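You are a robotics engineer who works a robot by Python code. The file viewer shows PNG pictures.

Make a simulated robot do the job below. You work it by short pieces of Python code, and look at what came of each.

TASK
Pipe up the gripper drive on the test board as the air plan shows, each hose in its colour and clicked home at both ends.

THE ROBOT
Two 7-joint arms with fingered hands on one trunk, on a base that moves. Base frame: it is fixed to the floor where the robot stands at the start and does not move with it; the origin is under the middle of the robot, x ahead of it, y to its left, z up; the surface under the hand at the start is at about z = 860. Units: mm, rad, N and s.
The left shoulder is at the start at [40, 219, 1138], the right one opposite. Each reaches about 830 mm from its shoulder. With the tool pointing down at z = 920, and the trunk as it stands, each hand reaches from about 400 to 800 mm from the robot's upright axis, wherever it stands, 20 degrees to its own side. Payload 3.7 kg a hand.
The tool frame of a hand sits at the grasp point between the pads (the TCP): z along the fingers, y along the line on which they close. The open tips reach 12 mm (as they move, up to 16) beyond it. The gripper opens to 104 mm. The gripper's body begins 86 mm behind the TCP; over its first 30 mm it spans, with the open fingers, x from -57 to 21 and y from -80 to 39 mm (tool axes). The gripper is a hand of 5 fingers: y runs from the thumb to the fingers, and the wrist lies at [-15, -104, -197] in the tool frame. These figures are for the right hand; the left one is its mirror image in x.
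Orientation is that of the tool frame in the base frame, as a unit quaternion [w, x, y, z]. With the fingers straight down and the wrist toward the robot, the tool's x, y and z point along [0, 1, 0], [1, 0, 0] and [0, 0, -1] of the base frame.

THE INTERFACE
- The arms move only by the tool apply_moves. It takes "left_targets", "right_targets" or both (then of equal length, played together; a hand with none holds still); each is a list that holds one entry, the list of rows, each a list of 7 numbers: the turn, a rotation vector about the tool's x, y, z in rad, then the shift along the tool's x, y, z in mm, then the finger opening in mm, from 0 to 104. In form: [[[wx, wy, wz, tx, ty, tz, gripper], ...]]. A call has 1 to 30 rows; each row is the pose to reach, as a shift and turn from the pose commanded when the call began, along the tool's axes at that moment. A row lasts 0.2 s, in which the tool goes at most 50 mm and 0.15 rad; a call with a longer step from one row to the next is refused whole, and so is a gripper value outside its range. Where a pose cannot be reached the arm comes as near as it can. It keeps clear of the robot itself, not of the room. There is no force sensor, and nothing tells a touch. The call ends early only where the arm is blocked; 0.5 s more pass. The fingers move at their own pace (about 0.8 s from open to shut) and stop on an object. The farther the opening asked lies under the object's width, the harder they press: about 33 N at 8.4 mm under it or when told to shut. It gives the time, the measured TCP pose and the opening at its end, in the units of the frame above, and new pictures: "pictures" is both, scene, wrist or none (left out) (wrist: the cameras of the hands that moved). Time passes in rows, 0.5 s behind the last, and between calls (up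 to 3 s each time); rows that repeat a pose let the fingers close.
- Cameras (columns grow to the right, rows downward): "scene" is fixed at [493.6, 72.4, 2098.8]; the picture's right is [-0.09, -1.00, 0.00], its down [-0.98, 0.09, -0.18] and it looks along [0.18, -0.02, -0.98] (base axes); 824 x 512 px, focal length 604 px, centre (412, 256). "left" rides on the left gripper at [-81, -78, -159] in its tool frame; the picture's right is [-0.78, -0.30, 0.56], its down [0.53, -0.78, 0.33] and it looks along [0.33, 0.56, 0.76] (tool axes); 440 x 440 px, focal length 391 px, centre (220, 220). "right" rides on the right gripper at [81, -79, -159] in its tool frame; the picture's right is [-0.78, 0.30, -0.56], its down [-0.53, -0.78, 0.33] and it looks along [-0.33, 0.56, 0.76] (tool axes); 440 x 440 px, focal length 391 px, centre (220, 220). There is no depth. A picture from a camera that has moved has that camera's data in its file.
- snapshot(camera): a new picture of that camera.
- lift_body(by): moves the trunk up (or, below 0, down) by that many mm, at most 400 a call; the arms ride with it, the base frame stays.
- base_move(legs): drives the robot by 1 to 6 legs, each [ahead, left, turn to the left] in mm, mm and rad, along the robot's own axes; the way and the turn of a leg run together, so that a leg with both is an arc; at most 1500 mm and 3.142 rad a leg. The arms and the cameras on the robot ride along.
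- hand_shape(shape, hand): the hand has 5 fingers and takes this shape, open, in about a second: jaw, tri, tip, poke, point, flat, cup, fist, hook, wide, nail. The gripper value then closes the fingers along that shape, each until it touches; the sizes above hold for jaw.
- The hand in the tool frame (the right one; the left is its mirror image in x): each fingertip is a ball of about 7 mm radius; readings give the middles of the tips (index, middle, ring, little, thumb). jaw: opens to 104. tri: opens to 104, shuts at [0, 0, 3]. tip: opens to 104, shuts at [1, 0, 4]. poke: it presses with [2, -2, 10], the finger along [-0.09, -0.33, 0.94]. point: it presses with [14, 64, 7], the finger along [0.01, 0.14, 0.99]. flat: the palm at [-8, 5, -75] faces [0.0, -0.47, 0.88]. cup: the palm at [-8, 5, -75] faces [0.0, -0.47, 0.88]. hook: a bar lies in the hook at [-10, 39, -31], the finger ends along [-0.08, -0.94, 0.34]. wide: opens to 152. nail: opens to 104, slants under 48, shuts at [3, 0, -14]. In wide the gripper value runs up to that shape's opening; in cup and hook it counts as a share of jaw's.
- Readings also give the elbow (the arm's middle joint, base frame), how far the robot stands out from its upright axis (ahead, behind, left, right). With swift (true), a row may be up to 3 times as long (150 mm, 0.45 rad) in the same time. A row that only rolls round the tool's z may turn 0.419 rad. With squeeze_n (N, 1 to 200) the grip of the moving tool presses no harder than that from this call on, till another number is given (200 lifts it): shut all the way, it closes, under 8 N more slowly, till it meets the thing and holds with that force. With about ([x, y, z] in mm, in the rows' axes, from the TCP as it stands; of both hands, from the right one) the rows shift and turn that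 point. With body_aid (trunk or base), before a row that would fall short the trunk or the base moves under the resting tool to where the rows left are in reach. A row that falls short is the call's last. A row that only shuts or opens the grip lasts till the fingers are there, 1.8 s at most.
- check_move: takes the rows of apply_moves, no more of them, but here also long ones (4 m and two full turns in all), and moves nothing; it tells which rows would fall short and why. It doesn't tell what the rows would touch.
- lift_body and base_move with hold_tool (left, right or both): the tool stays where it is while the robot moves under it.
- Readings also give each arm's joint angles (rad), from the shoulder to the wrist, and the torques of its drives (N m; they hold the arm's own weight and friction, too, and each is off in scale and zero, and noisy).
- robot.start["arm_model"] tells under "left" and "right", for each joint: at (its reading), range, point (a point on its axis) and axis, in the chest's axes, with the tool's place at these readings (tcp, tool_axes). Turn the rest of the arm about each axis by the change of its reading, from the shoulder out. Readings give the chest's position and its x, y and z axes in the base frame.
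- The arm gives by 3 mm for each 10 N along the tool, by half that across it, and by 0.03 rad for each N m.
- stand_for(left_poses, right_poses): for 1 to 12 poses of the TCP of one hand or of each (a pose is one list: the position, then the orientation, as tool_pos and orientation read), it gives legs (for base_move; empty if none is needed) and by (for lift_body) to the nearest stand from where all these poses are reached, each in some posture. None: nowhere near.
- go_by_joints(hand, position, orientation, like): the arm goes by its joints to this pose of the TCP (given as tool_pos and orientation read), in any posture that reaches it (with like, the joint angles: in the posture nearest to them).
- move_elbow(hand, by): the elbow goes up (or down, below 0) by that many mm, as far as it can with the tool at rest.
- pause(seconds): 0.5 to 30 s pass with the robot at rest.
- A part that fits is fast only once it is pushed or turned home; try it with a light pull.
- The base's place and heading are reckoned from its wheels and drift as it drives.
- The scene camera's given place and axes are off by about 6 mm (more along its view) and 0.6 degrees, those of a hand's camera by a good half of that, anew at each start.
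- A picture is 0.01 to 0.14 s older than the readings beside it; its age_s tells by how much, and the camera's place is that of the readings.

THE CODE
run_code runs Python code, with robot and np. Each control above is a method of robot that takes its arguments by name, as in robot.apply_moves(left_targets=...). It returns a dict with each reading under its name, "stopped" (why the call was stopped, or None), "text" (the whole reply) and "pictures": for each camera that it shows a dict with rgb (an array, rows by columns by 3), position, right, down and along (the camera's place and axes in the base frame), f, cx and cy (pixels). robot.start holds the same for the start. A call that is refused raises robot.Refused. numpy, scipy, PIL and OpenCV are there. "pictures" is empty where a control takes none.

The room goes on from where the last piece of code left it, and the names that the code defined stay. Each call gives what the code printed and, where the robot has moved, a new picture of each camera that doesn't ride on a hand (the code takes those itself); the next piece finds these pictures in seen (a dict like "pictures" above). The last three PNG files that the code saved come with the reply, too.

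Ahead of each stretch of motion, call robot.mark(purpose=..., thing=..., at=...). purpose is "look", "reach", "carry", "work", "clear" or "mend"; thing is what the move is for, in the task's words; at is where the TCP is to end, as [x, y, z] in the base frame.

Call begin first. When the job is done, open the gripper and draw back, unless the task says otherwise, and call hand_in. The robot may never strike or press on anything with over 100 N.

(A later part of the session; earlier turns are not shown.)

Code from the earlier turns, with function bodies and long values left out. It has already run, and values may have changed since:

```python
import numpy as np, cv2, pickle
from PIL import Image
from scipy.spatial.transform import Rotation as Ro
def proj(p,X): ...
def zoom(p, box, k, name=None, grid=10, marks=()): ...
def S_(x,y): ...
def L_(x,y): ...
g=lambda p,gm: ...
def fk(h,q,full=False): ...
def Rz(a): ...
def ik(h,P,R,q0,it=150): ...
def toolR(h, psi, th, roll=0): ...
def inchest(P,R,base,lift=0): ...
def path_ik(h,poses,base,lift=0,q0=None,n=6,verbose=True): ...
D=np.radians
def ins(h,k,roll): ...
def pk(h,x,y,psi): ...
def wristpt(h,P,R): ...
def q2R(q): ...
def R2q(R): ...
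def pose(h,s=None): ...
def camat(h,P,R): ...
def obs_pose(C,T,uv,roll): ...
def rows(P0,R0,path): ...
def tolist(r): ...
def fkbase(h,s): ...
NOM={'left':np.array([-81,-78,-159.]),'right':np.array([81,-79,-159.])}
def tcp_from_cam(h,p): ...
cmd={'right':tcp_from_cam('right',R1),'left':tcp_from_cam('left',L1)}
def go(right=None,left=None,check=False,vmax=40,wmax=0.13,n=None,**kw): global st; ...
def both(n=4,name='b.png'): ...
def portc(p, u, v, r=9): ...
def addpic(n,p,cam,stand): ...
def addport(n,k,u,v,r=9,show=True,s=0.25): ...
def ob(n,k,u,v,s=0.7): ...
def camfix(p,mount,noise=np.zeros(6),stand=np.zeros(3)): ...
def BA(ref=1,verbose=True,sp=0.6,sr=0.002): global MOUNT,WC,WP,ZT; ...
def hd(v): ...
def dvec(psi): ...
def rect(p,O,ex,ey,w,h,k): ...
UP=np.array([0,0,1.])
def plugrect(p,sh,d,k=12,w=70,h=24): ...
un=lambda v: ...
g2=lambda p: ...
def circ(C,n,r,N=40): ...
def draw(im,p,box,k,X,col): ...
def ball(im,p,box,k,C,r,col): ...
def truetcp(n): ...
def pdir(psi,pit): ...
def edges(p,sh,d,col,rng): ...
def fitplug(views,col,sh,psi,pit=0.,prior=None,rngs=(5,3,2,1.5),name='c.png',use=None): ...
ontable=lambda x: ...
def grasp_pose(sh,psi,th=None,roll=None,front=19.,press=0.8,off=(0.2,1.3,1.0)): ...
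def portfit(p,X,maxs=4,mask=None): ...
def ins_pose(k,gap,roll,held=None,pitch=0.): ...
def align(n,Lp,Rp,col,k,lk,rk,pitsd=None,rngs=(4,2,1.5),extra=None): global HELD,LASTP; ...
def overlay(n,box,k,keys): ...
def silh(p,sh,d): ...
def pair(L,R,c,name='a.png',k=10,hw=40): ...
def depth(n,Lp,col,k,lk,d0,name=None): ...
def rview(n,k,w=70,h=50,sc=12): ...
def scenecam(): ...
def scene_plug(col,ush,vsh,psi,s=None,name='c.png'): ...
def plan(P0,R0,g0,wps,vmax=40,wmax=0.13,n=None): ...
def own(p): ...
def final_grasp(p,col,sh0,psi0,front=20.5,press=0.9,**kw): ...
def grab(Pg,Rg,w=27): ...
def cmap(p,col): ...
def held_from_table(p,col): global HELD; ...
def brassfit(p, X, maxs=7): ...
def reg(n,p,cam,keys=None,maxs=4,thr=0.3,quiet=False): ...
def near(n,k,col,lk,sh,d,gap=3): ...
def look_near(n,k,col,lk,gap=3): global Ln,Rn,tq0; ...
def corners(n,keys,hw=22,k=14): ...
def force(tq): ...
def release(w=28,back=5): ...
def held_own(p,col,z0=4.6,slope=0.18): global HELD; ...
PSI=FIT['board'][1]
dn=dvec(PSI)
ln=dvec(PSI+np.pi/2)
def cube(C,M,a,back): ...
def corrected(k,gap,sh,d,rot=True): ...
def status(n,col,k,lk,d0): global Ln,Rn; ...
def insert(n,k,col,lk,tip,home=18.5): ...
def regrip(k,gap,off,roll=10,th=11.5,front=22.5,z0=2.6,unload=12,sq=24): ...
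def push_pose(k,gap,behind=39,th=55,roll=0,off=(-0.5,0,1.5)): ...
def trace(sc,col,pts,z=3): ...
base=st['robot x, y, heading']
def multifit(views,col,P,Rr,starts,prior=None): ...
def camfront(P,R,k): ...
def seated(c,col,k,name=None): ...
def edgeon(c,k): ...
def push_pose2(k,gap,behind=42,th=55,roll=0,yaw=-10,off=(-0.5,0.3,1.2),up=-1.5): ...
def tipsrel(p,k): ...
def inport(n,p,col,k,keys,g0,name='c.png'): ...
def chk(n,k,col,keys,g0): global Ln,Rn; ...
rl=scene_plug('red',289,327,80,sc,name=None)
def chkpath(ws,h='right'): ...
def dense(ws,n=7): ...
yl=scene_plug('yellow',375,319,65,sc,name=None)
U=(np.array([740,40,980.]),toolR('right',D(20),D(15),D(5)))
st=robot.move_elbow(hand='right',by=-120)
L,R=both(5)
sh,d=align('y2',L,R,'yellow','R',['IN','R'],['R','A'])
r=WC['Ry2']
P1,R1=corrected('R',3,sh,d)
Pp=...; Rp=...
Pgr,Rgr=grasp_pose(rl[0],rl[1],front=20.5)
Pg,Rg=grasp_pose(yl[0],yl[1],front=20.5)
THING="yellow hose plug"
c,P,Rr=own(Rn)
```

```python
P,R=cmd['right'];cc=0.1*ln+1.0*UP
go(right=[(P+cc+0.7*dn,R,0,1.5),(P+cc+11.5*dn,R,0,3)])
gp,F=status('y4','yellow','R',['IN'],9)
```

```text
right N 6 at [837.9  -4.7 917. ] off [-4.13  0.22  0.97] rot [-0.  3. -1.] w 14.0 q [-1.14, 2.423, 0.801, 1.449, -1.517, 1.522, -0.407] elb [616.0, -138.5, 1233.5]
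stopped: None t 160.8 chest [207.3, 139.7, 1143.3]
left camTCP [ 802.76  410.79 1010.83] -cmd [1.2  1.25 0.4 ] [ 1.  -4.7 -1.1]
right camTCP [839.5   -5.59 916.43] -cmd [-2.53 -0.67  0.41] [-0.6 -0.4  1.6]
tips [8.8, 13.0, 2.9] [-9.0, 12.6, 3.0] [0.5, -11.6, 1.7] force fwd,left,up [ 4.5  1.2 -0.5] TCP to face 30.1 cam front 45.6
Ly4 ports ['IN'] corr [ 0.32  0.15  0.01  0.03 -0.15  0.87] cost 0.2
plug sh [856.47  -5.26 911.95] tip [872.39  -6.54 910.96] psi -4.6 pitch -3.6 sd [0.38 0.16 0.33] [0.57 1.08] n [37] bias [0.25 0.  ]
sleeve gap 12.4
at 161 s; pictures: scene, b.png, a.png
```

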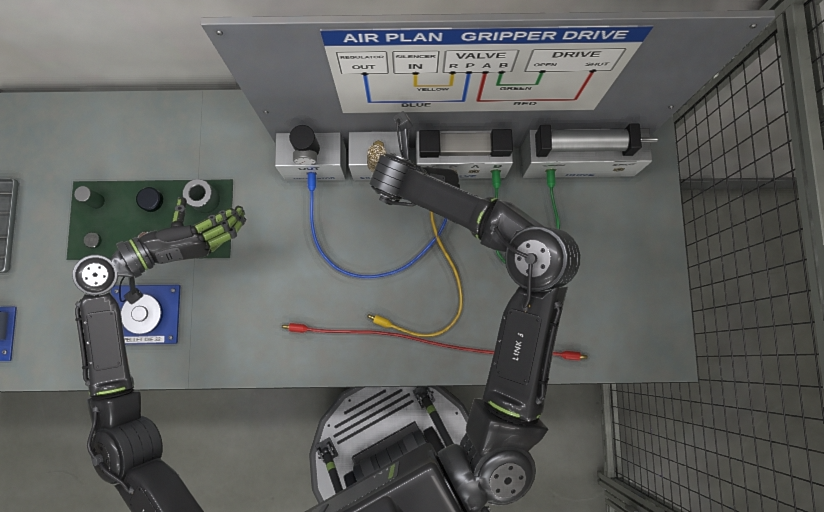

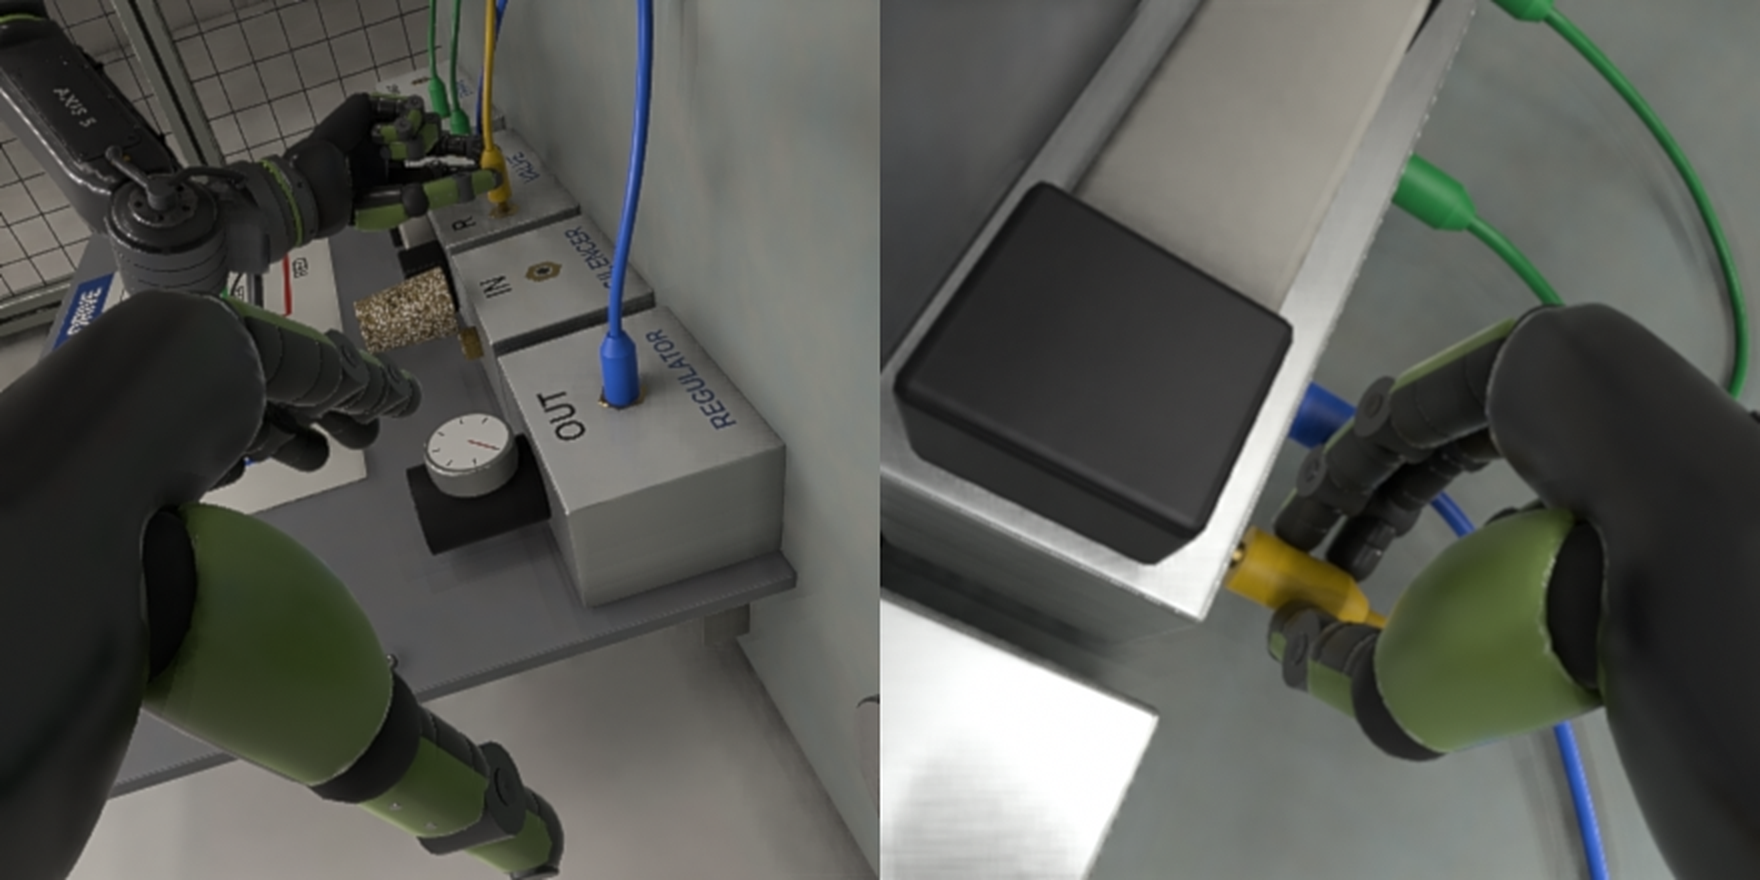

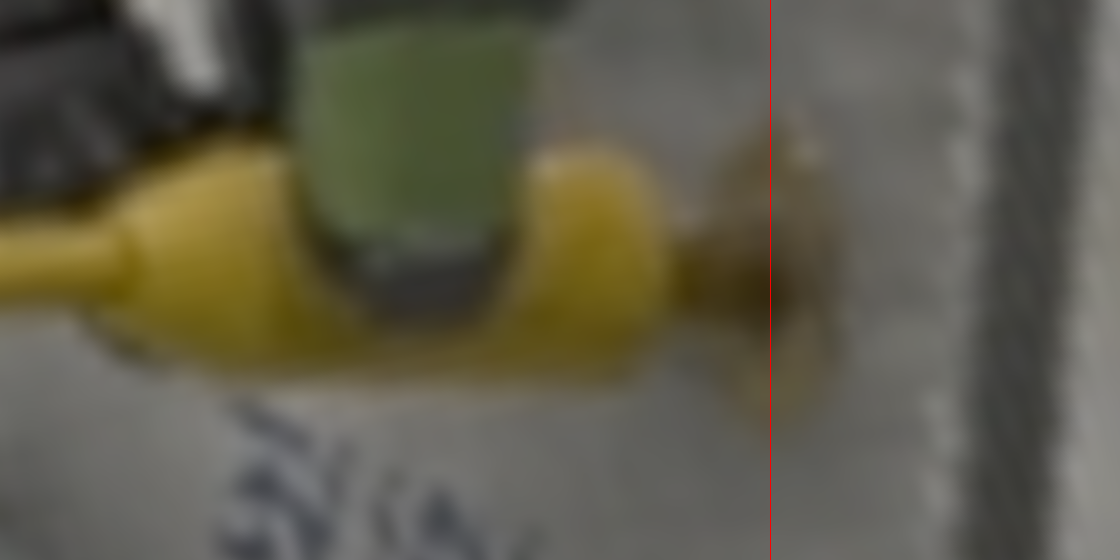

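```python
P,R=cmd['right'];W=Ro.from_rotvec(-ln*D(3)).as_matrix();piv=WP['R']
P2=piv+W@(P-piv);R2=W@R;R3=Rz(D(-4))@R2;print(P2-P,camfront(P2+17*dn,R3,'R'))
wps=[(P2+2*dn,R2,0,1.5),(P2+20*dn+0.8*UP+0.5*ln,R3,0,3)]
go(right=wps,check=True,wmax=0.04)
```

```text
[-0.18  0.01 -1.41] 58.35011568516498
10 every row is in reach
right fingertips at the last pose, as now bent (base frame): [[868.0, -19.0, 913.0], [851.0, -16.0, 909.0], [822.0, -6.0, 974.0], [810.0, -2.0, 977.0], [863.0, 6.0, 916.0]]
at 161 s; pictures: scene
```

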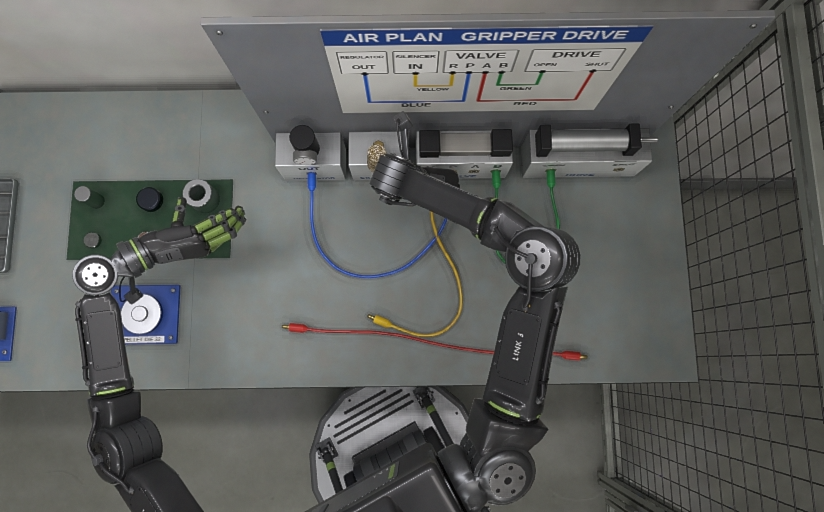

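```python
wps=[(P2+2*dn,R2,0,1.5),(P2+19*dn+0.6*UP+0.5*ln,R3,0,3)]
go(right=wps,squeeze_n=20,wmax=0.04)
gp,F=status('y5','yellow','R',['IN'],2)
```

```text
right N 9 at [852.7  -5.6 917.5] off [-8.13  0.33  2.28] rot [-5. 12.  7.] w 11.5 q [-1.166, 2.463, 0.792, 1.368, -1.511, 1.513, -0.37] elb [622.0, -126.7, 1233.2]
stopped: None t 163.1 chest [205.2, 139.8, 1143.3]
left camTCP [ 801.64  411.59 1010.86] -cmd [0.09 2.05 0.43] [-0.3 -5.8  0.4]
right camTCP [853.9   -7.22 917.21] -cmd [-6.92 -1.29  1.99] [-6.3  9.2  5.8]
tips [7.4, 12.0, 2.8] [-9.9, 13.9, 2.9] [-5.2, -10.1, 2.0] force fwd,left,up [16.   4.  -4.8] TCP to face 15.4 cam front 54.6
Ly5 ports ['IN'] corr [ 0.13  0.03  0.19 -0.42 -0.26  0.33] cost 0.1
plug sh [869.03  -6.28 912.18] tip [884.98  -7.56 912.48] psi -4.6 pitch 1.1 sd [0.51 0.16 0.33] [0.57 1.  ] n [37] bias [0.32 0.  ]
sleeve gap -0.2
at 163 s; pictures: scene, b.png, a.png
```

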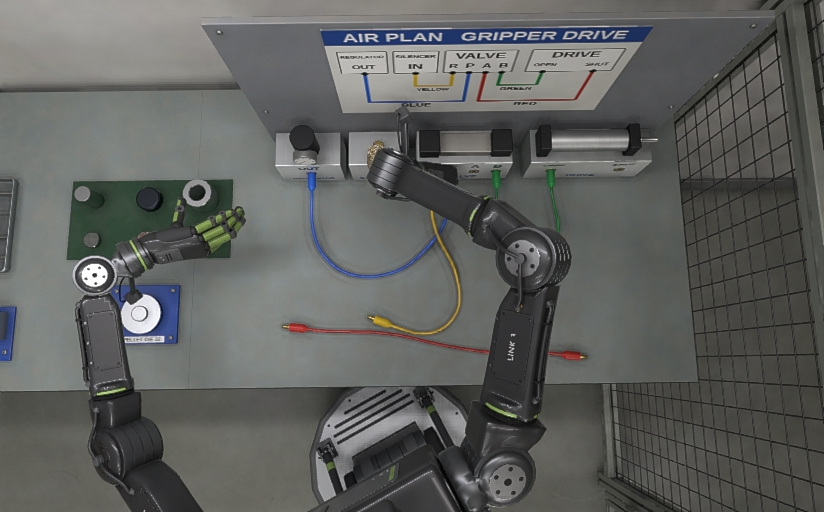

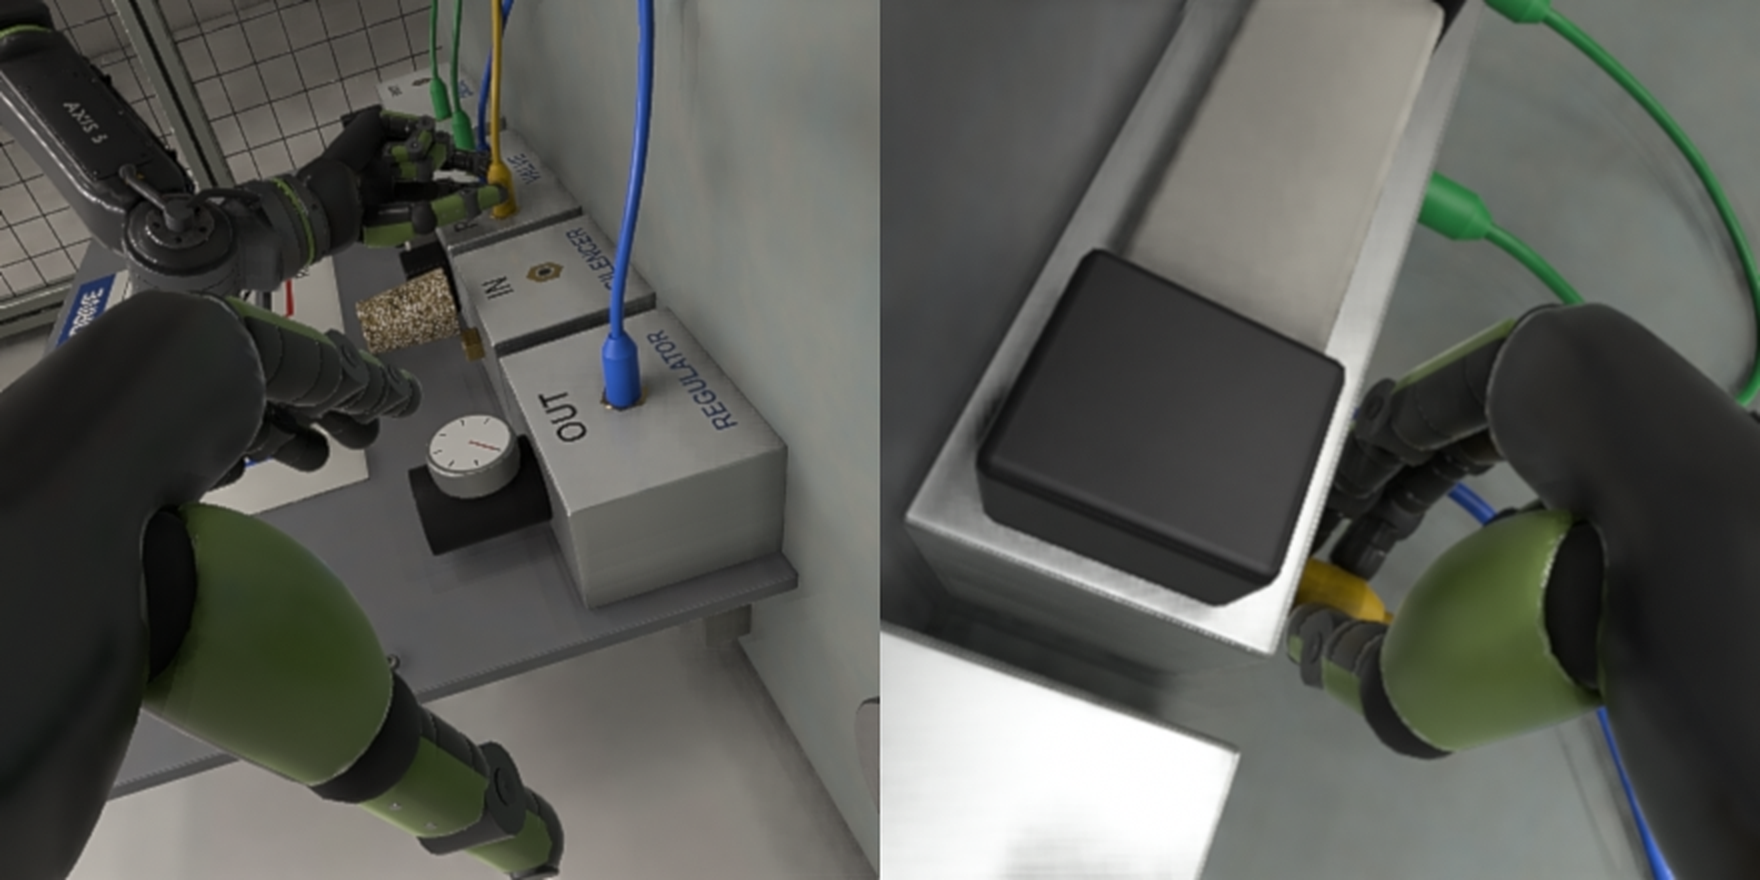

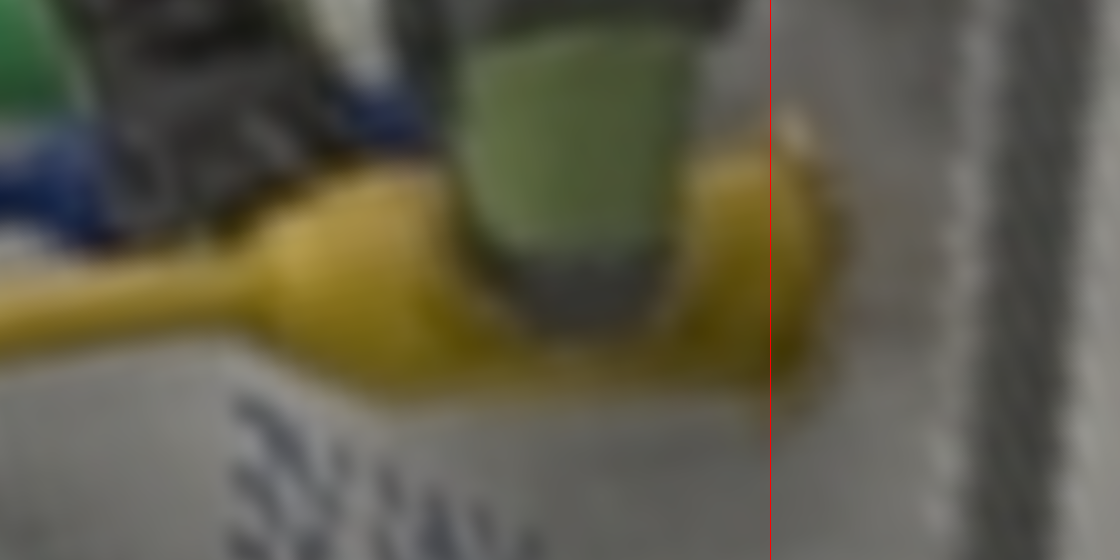

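```python
def showplug(p,sh,d,hw=36,size=800,gam=.7):
    c=proj(p,sh-14*d);h=int(hw*p['f']/((sh-p['position'])@p['along']));k=max(1,int(round(size/2/h)));box=np.array([int(c[0])-h,int(c[1])-h,int(c[0])+h,int(c[1])+h])
    im=zoom(g(p,gam),box,k)
    e1=un(np.cross(d,UP));e2=np.cross(d,e1);t=np.linspace(0,2*np.pi,24)
    for s,rad in ((0,8),(28.5,8),(36,4)):
        for q in proj(p,sh-s*d+rad*(np.outer(np.cos(t),e1)+np.outer(np.sin(t),e2))): cv2.circle(im,tuple(int(v) for v in np.round((q-box[:2])*k)),2,(255,0,255),-1)
    return cv2.resize(im,(size,size))
l=WC['Ly5'];c,P,Rr=own(Rn)
Image.fromarray(np.hstack([showplug(l,WP['R'],pdir(PSI,D(1))),showplug(c,WP['R'],pdir(PSI,D(1)))])).save('a.png')
v=seated(c,'green','B')
```

```text
plug sh [ 857.05 -140.79  911.89] tip [ 873.02 -141.53  912.45] psi -2.6 pitch 2.0 sd [0.59 0.37 0.1 ] [1.44 1.14] n [27] bias [-0.13  0.  ]
B seated seen at fwd -0.89 left -0.25
at 163 s; pictures: a.png
```

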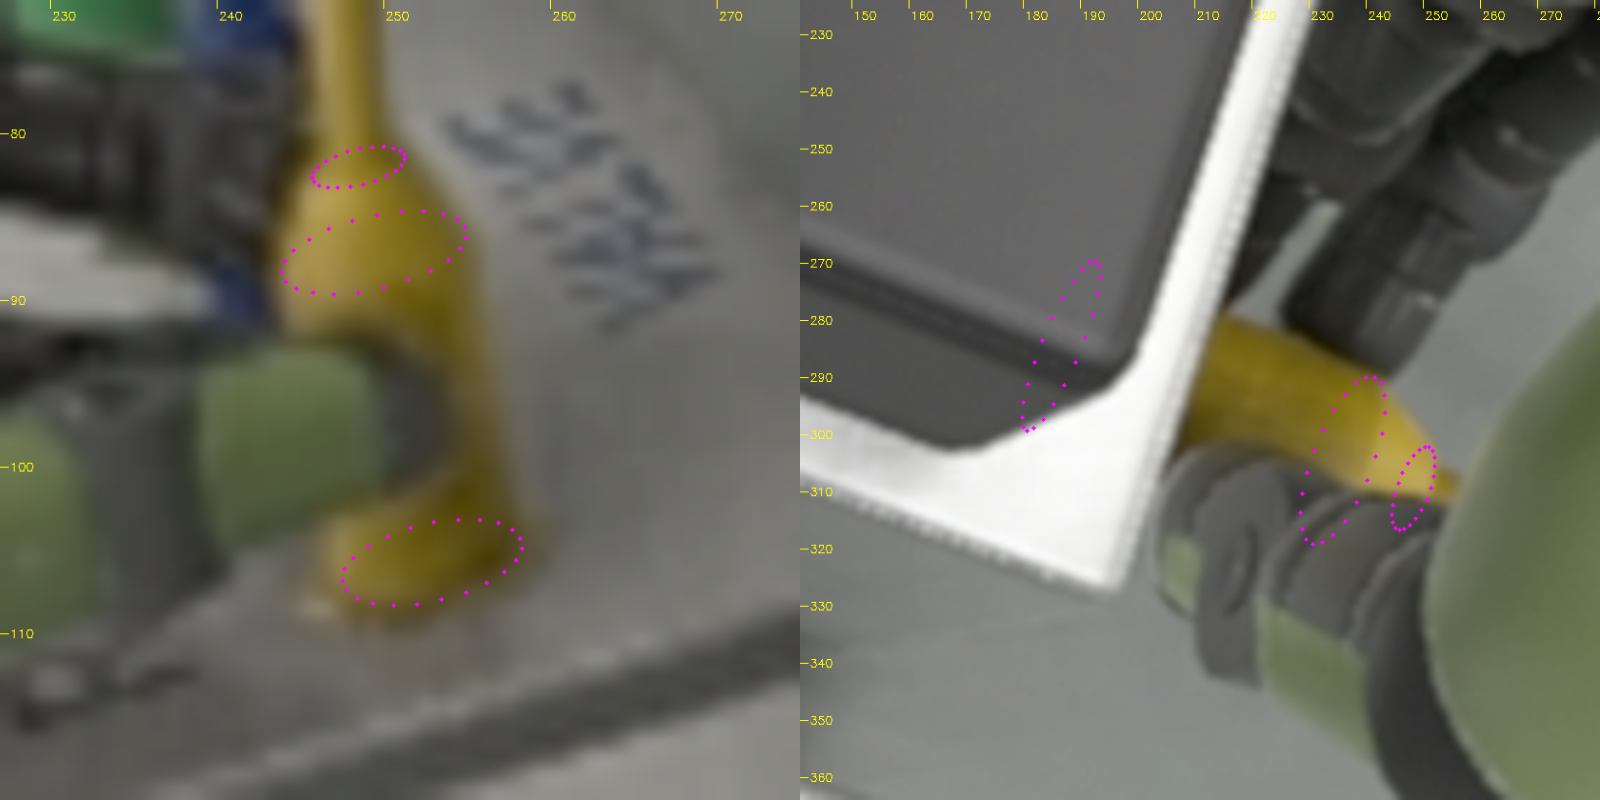

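```python
P,R=cmd['right']
robot.mark(purpose="work",thing="yellow hose plug in R, light pull",at=[float(v) for v in P-17*dn])
go(right=[(P-11*dn+0.5*UP,R,0,6),(P-17.5*dn+0.5*UP,R,0,3)])
gp,F=status('y6','yellow','R',['IN'],0)
l=WC['Ly6'];c,P,Rr=own(Rn)
Image.fromarray(np.hstack([showplug(l,WP['R'],pdir(PSI,D(1))),showplug(c,WP['R'],pdir(PSI,D(1)))])).save('a.png')
```

```text
right N 6 at [844.9  -5.4 919. ] off [ 1.51 -0.87  3.28] rot [-2. -6.  6.] w 11.5 q [-1.129, 2.438, 0.782, 1.456, -1.529, 1.508, -0.309] elb [619.4, -133.2, 1235.4]
stopped: None t 164.7 chest [209.1, 139.0, 1143.1]
left camTCP [ 802.82  411.03 1009.11] -cmd [ 1.27  1.48 -1.32] [ 1.5 -2.8 -0. ]
right camTCP [846.89  -5.54 918.82] -cmd [ 3.5  -1.02  3.1 ] [-1.4 -7.7  8.2]
tips [7.7, 10.3, 2.5] [-8.6, 13.4, 4.1] [0.9, -9.8, 2.7] force fwd,left,up [-7.5  1.8 -3. ] TCP to face 22.9 cam front 43.6
Ly6 ports ['IN'] corr [ 0.57  0.15  0.58 -1.23 -0.84  1.44] cost 1.0
plug sh [869.01  -6.28 912.07] tip [884.95  -7.55 912.57] psi -4.6 pitch 1.8 sd [0.47 0.16 0.27] [0.57 0.97] n [37] bias [0.17 0.  ]
sleeve gap -0.2
at 165 s; pictures: scene, b.png, a.png
```

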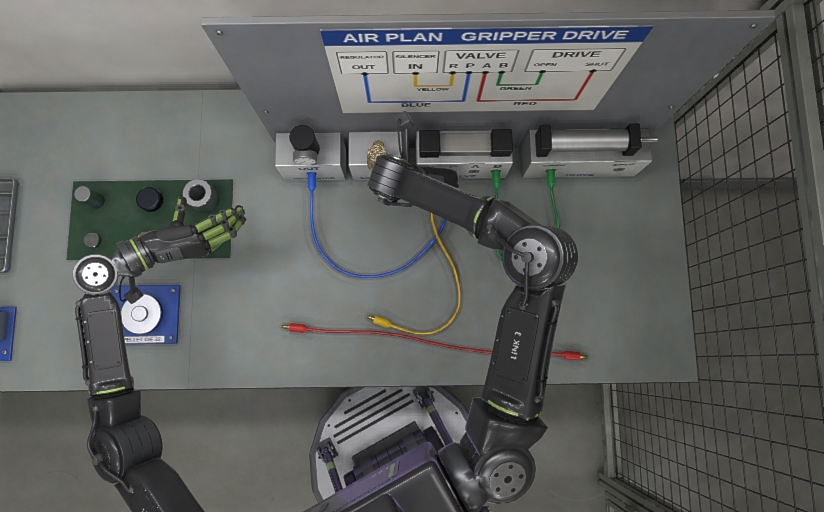

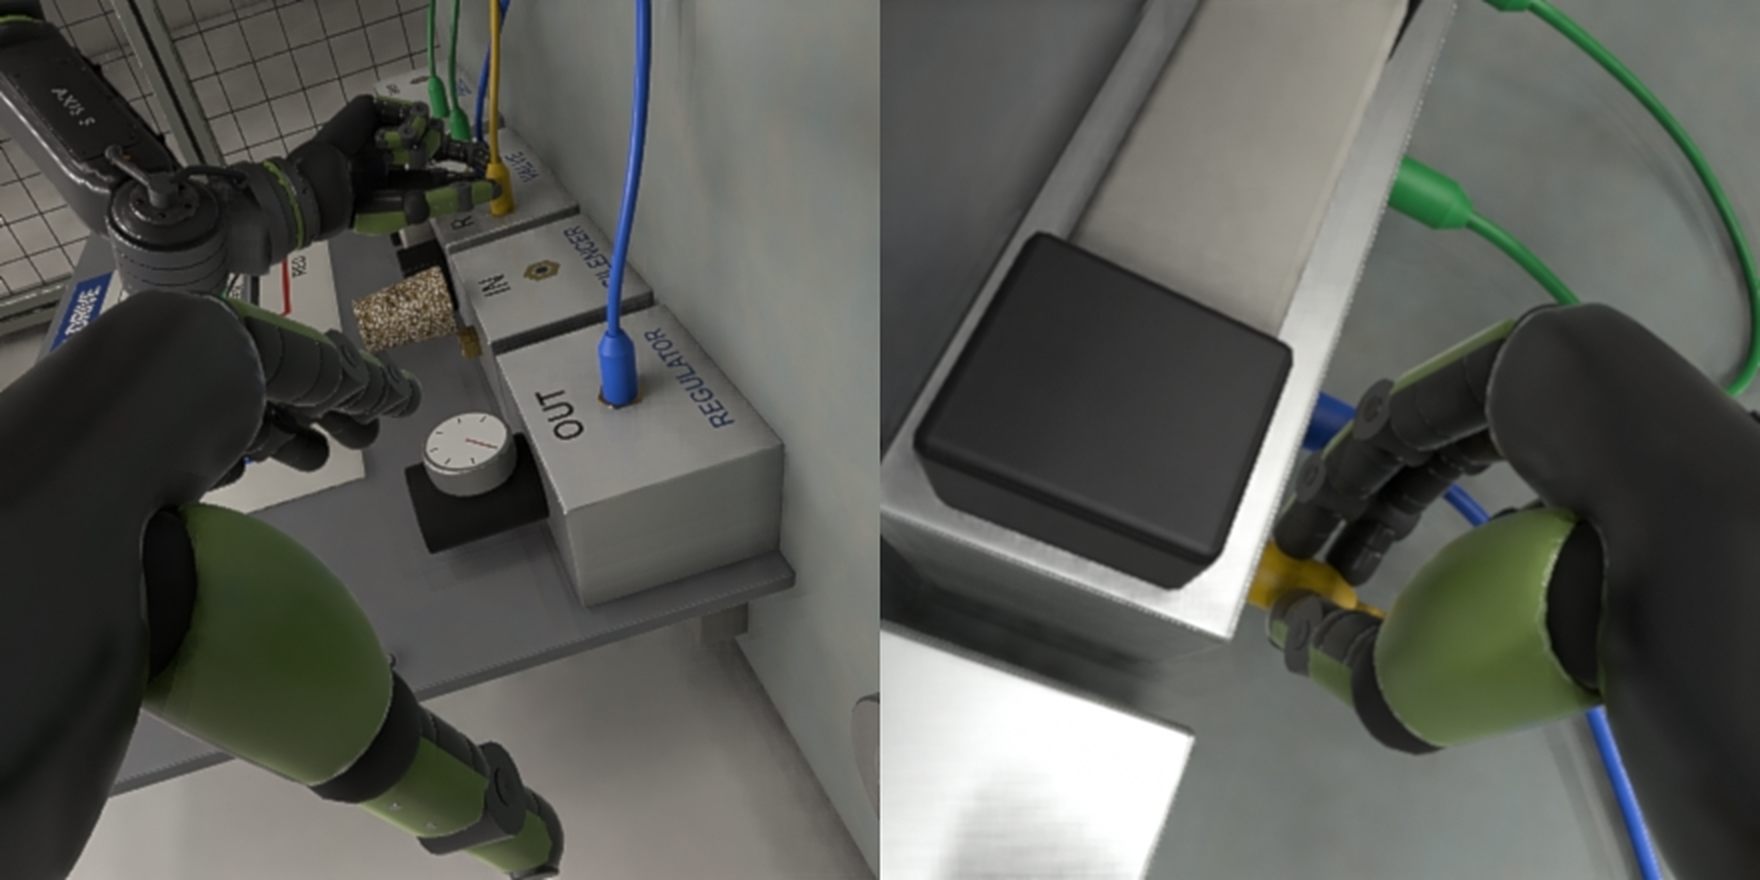

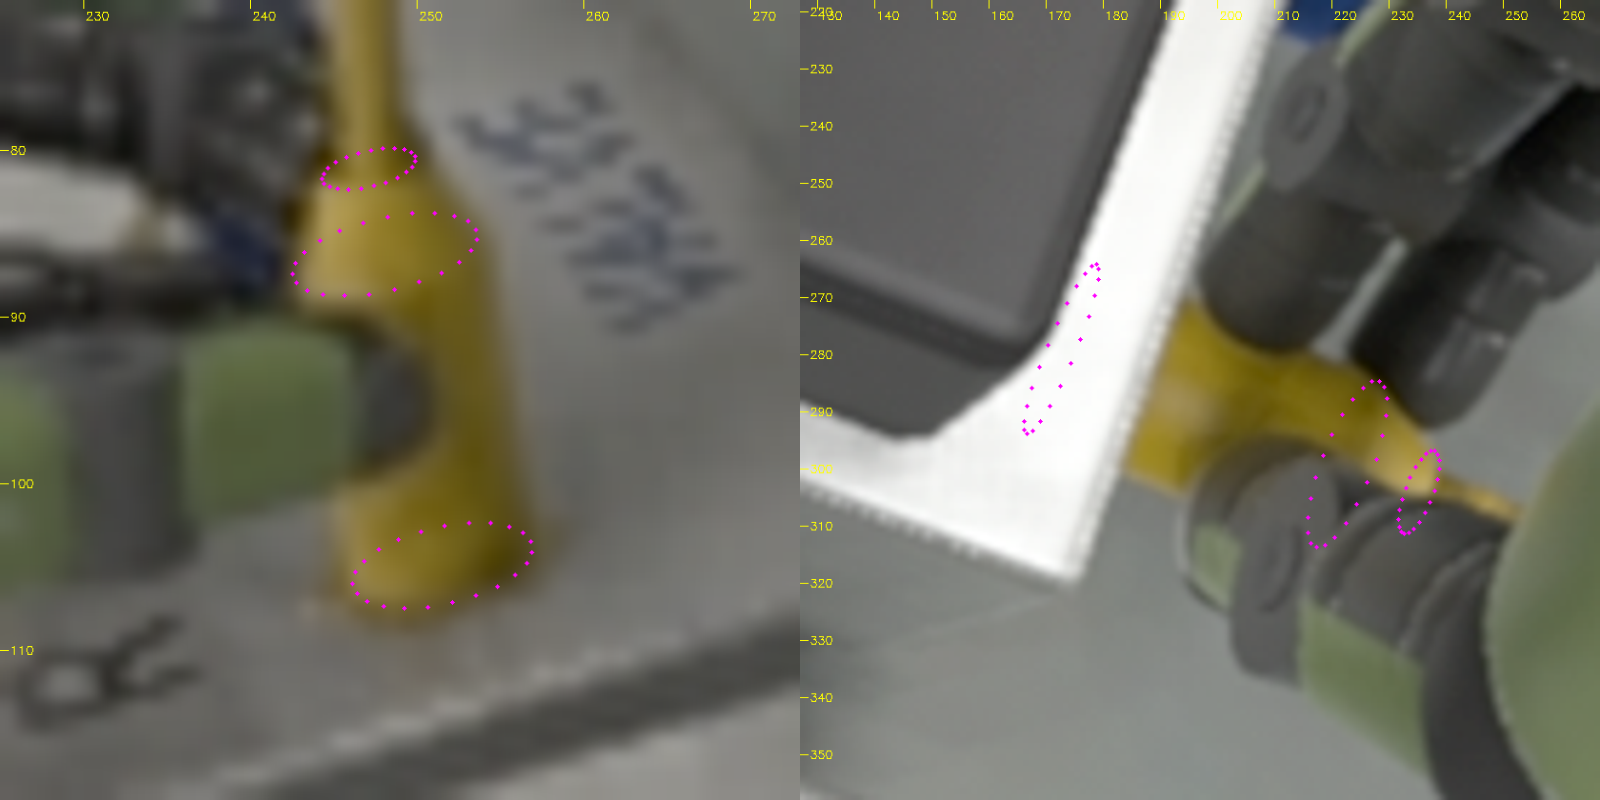

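```python
sc=scenecam();yl=scene_plug('yellow',375,319,65,sc,name=None)
Pg,Rg=grasp_pose(yl[0],yl[1],front=20.5)
P,R=cmd['right']
for Pa,Ra in [(np.array([730,-40,960.]),toolR('right',D(5),D(15),D(12))),(np.array([700,-90,960.]),toolR('right',D(10),D(10),D(15)))]:
  qa=path_ik('right',[(Pa,Ra)],base,5,st['right_joint angles'])[0][0]
  for Pb,Rb in [(Pg+[30,-10,100],toolR('right',yl[1]-D(10),D(10),D(4)))]:
    qb=path_ik('right',[(Pb,Rb)],base,90,[1.7,0.6,-2.2,2.3,-2.2,1.7,-0.2])[0][0]
    _,_,B,o=inchest(Pb,Rb,base,90)
    for s in np.linspace(0,1,9):
        p,r,pts,axs=fk('right',qa+s*(qb-qa),True);print('  ',(B@p+o).round(),'cam',(B@(p+r@NOM['right'])+o).round(),'elb',(B@pts[3]+o).round(),'z',(B@r[:,2]).round(2))
```

```text
plug sh [583.7  133.65 870.6 ] tip [590.71 148.03 870.6 ] psi 64.0 pitch -0.0 sd [0.23 0.38 0.05] [0.57 0.11] n [63] bias [0.05 0.21]
right [730. -40. 960.] err 0 0.00 q [-0.59  2.27  0.39  2.11 -1.59  1.37 -0.22] elb [ 544. -212. 1307.] wr [ 659.   17. 1164.]
right [604. 104. 973.] err 0 0.00 q [ 1.83  0.69 -2.11  2.45 -2.05  1.68 -0.25] elb [ 633. -119. 1285.] wr [ 502.  118. 1171.]
   [ 730.  -40. 1045.] cam [ 763.    4. 1232.] elb [ 544. -212. 1392.] z [ 0.24  0.22 -0.94]
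   [ 715. -120. 1041.] cam [ 754.  -92. 1230.] elb [ 496. -276. 1369.] z [ 0.29  0.22 -0.93]
   [ 685. -144. 1006.] cam [ 734. -140. 1195.] elb [ 466. -318. 1318.] z [ 0.27  0.29 -0.92]
   [ 657. -112.  963.] cam [ 719. -130. 1147.] elb [ 463. -333. 1254.] z [ 0.2   0.41 -0.89]
   [634. -44. 936.] cam [ 708.  -72. 1114.] elb [ 487. -320. 1199.] z [ 0.09  0.52 -0.85]
   [611.  30. 930.] cam [ 691.   12. 1107.] elb [ 532. -283. 1168.] z [-0.03  0.57 -0.82]
   [592.  87. 937.] cam [ 659.   95. 1120.] elb [ 581. -232. 1173.] z [-0.12  0.52 -0.85]
   [585. 112. 951.] cam [ 617.  156. 1138.] elb [ 620. -174. 1215.] z [-0.11  0.38 -0.92]
   [604. 104. 973.] cam [ 581.  186. 1148.] elb [ 633. -119. 1285.] z [ 0.05  0.18 -0.98]
right [700. -90. 960.] err 0 0.00 q [-0.27  2.12  0.09  2.19 -1.6   1.33 -0.49] elb [ 495. -267. 1299.] wr [ 643.  -48. 1172.]
right [604. 104. 973.] err 0 0.00 q [ 1.83  0.69 -2.11  2.45 -2.05  1.68 -0.25] elb [ 633. -119. 1285.] wr [ 502.  118. 1171.]
   [ 700.  -90. 1045.] cam [ 746.  -49. 1230.] elb [ 495. -267. 1384.] z [ 0.13  0.28 -0.95]
   [ 679. -121. 1019.] cam [ 733. -104. 1206.] elb [ 465. -310. 1340.] z [ 0.14  0.35 -0.93]
   [ 655. -108.  983.] cam [ 720. -114. 1167.] elb [ 457. -331. 1283.] z [ 0.11  0.44 -0.89]
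   [634. -62. 953.] cam [ 709.  -82. 1132.] elb [ 471. -330. 1227.] z [ 0.04  0.53 -0.85]
   [615.  -0. 937.] cam [ 696.  -21. 1114.] elb [ 504. -308. 1186.] z [-0.05  0.58 -0.81]
   [596.  57. 936.] cam [ 676.   51. 1114.] elb [ 547. -270. 1169.] z [-0.14  0.57 -0.81]
   [582.  97. 942.] cam [ 645.  116. 1126.] elb [ 590. -221. 1182.] z [-0.17  0.49 -0.86]
   [582. 112. 953.] cam [ 609.  162. 1139.] elb [ 622. -169. 1223.] z [-0.12  0.35 -0.93]
   [604. 104. 973.] cam [ 581.  186. 1148.] elb [ 633. -119. 1285.] z [ 0.05  0.18 -0.98]
at 165 s; pictures: none, as the robot has not moved
```

```python
P,R=cmd['right']
Pa,Ra=np.array([735,-35,965.]),toolR('right',D(3),D(15),D(12))
robot.mark(purpose="clear",thing="yellow hose plug in R",at=[float(v) for v in Pa])
go(right=[(P+3*dn,R,0,6),(P+3*dn,R,26,None,1.3)],n=3)
go(right=[(P-8*dn+30*UP,R,28,16),(Pa,Ra,34)])
L,R_=both()
r=reg('Ry7',R_,'right',['IN','A'],maxs=6,thr=0.35)
for k,col in (('R','yellow'),('P','blue'),('B','green')):
    try: seated(r,col,k,'c.png' if k=='R' else None)
    except Exception as e: print(k,e)
```

```text
right N 3 at [844.   -4.1 917.6] off [-2.38  0.67  1.88] rot [-2.  4.  9.] w 26.7 q [-1.134, 2.438, 0.78, 1.449, -1.524, 1.506, -0.318] elb [621.2, -132.0, 1236.1]
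stopped: None t 166.9 chest [207.7, 140.3, 1143.1]
right N 7 at [733.2 -34.6 963.1] off [-1.8  0.4 -1.9] rot [ 3. -1. 10.] w 33.5 q [-0.782, 2.121, 0.696, 2.089, -1.669, 1.595, -0.206] elb [559.3, -235.0, 1257.0]
stopped: None t 168.7 chest [206.4, 140.3, 1143.2]
left camTCP [ 802.46  410.77 1009.44] -cmd [ 0.91  1.22 -0.99] [ 1.7 -3.2 -0.4]
right camTCP [734.28 -35.67 963.8 ] -cmd [-0.72 -0.67 -1.2 ] [ 2.6 -3.8  8.3]
  Ry7 A [ 65.89 126.78] q 0.04 shift [ 0.94 -0.24] 
Ry7 ports ['A'] corr [ 0.28  0.32 -0.03  0.4  -0.32  0.29] cost 0.2
plug sh [868.06  -6.76 911.9 ] tip [883.98  -8.32 912.46] psi -5.6 pitch 2.0 sd [0.61 0.53 0.1 ] [1.23 1.14] n [13] bias [-0.02  0.  ]
R seated seen at fwd -0.69 left -0.55
plug sh [865.18 -51.17 911.9 ] tip [881.13 -52.36 912.42] psi -4.3 pitch 1.9 sd [0.15 0.11 0.1 ] [0.41 1.13] n [46] bias [0.26 0.  ]
P seated seen at fwd 0.01 left -0.08
plug sh [ 858.18 -140.49  911.9 ] tip [ 874.16 -141.22  912.4 ] psi -2.6 pitch 1.8 sd [0.21 0.15 0.1 ] [0.85 1.18] n [46] bias [-0.15  0.  ]
B seated seen at fwd 0.21 left 0.14
at 169 s; pictures: scene, b.png, c.png
```

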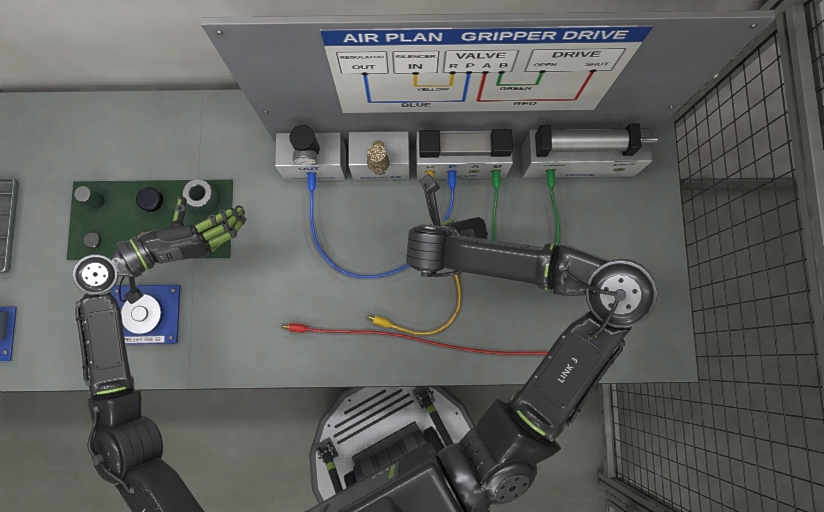

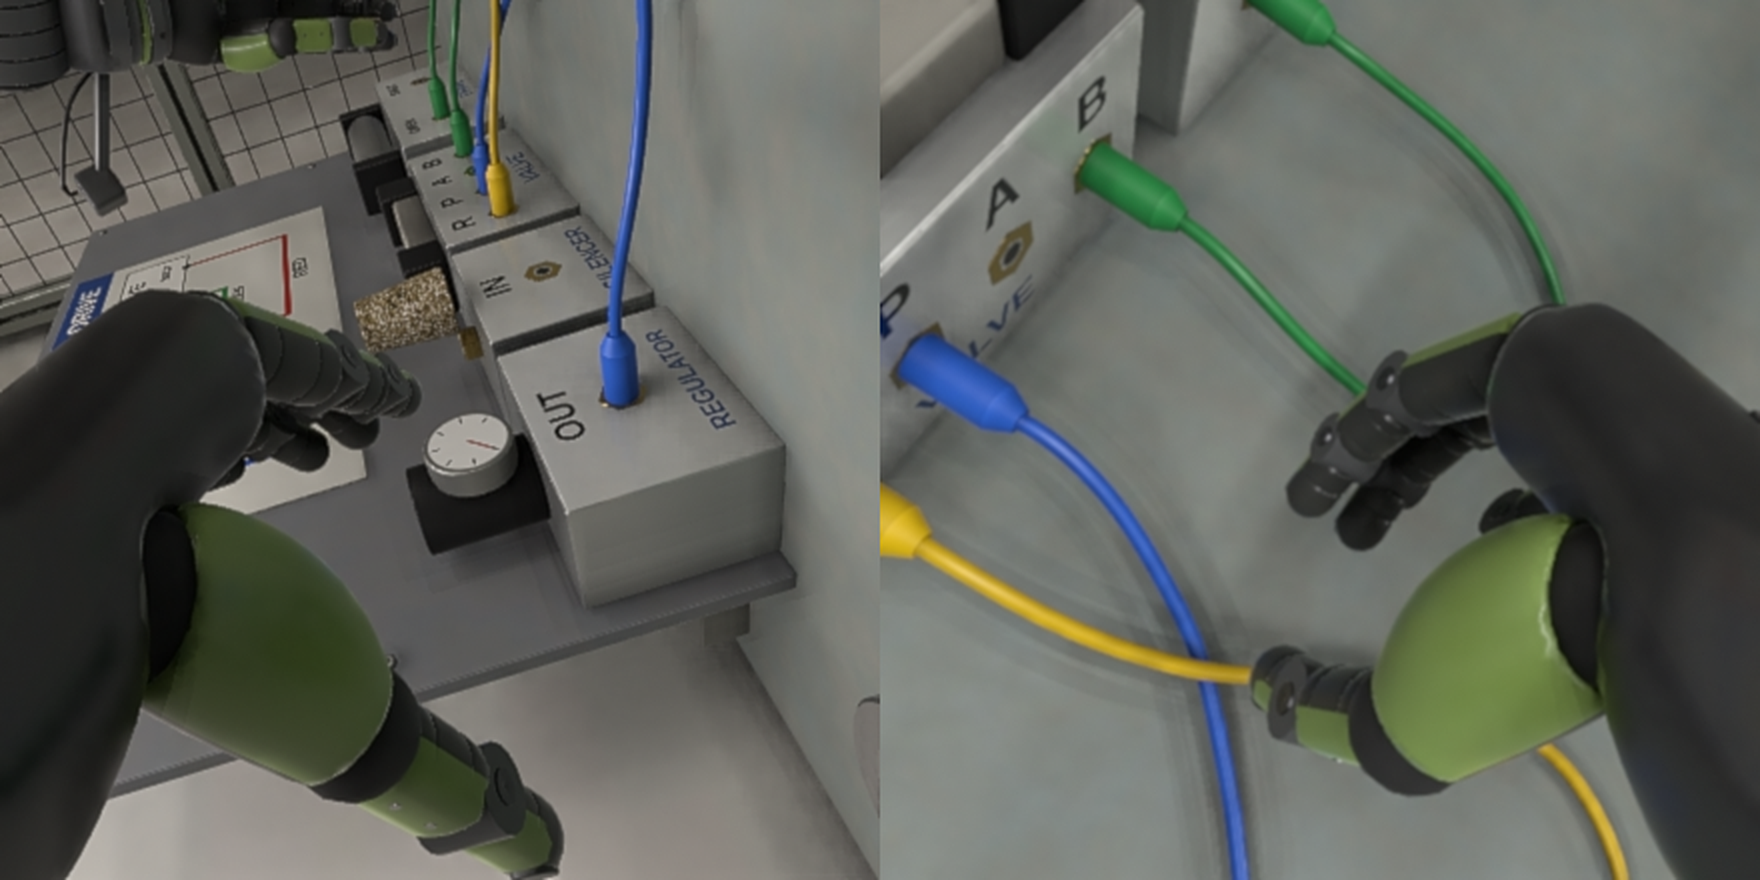

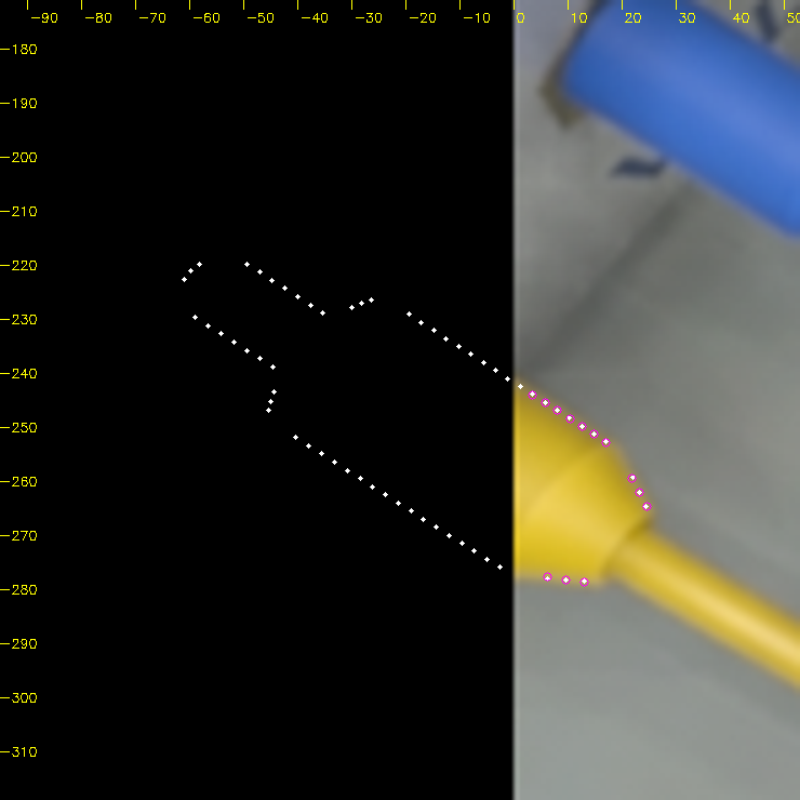

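```python
THING="yellow hose, left plug"
Pb,Rb=Pg+[22,-8,90],toolR('right',yl[1]-D(6),D(10),D(2))
robot.mark(purpose="reach",thing=THING,at=[float(v) for v in Pg])
z0=st['chest position'][2];p0={h:pose(h)[0] for h in cmd}
st=robot.lift_body(by=82)
print(st['stopped'],st['chest position'],{h:pose(h)[0]-p0[h] for h in cmd},st['trunk travel left (down, up)'])
for h in cmd: cmd[h]=(cmd[h][0]+[0,0,82],cmd[h][1])
qb=path_ik('right',[(Pb,Rb)],base,88,[1.7,0.6,-2.2,2.3,-2.2,1.7,-0.2])[0][0]
quat=lambda R:[float(v) for v in np.roll(Ro.from_matrix(R).as_quat(),1)]
st=robot.go_by_joints(hand='right',position=[float(v) for v in Pb],orientation=quat(Rb),like=[float(v) for v in qb])
cmd['right']=(Pb,Rb)
print(st['stopped'],st['clock'],st['right_joint angles'],st['right_elbow'],st['chest position'],pose('right')[0]-Pb,Ro.from_matrix(pose('right')[1]@Rb.T).as_rotvec()*1000)
L,R=both()
```

```text
None [209.4, 139.3, 1226.5] {'right': array([ 0.5,  0.3, 82.6]), 'left': array([ 0.7, -1.5, 79.5])} [-462.0, 10.0]
right [596. 106. 963.] err 0 0.00 q [ 1.82  0.64 -2.15  2.48 -2.12  1.69 -0.23] elb [ 637. -105. 1281.] wr [ 488.  116. 1158.]
None 175.5 [1.785, 0.654, -2.108, 2.487, -2.131, 1.731, -0.246] [637.6, -106.7, 1270.5] [208.2, 140.2, 1224.8] [ 0.11 -0.13 -0.34] [ 0.26  1.98 -0.82]
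left camTCP [ 803.53  411.46 1093.19] -cmd [1.98 1.92 0.76] [-0.2 -3.9  0.1]
right camTCP [597.29 106.   962.1 ] -cmd [ 1.   -0.03 -0.63] [ 1.6  1.9 -1.6]
at 176 s; pictures: scene, b.png
```

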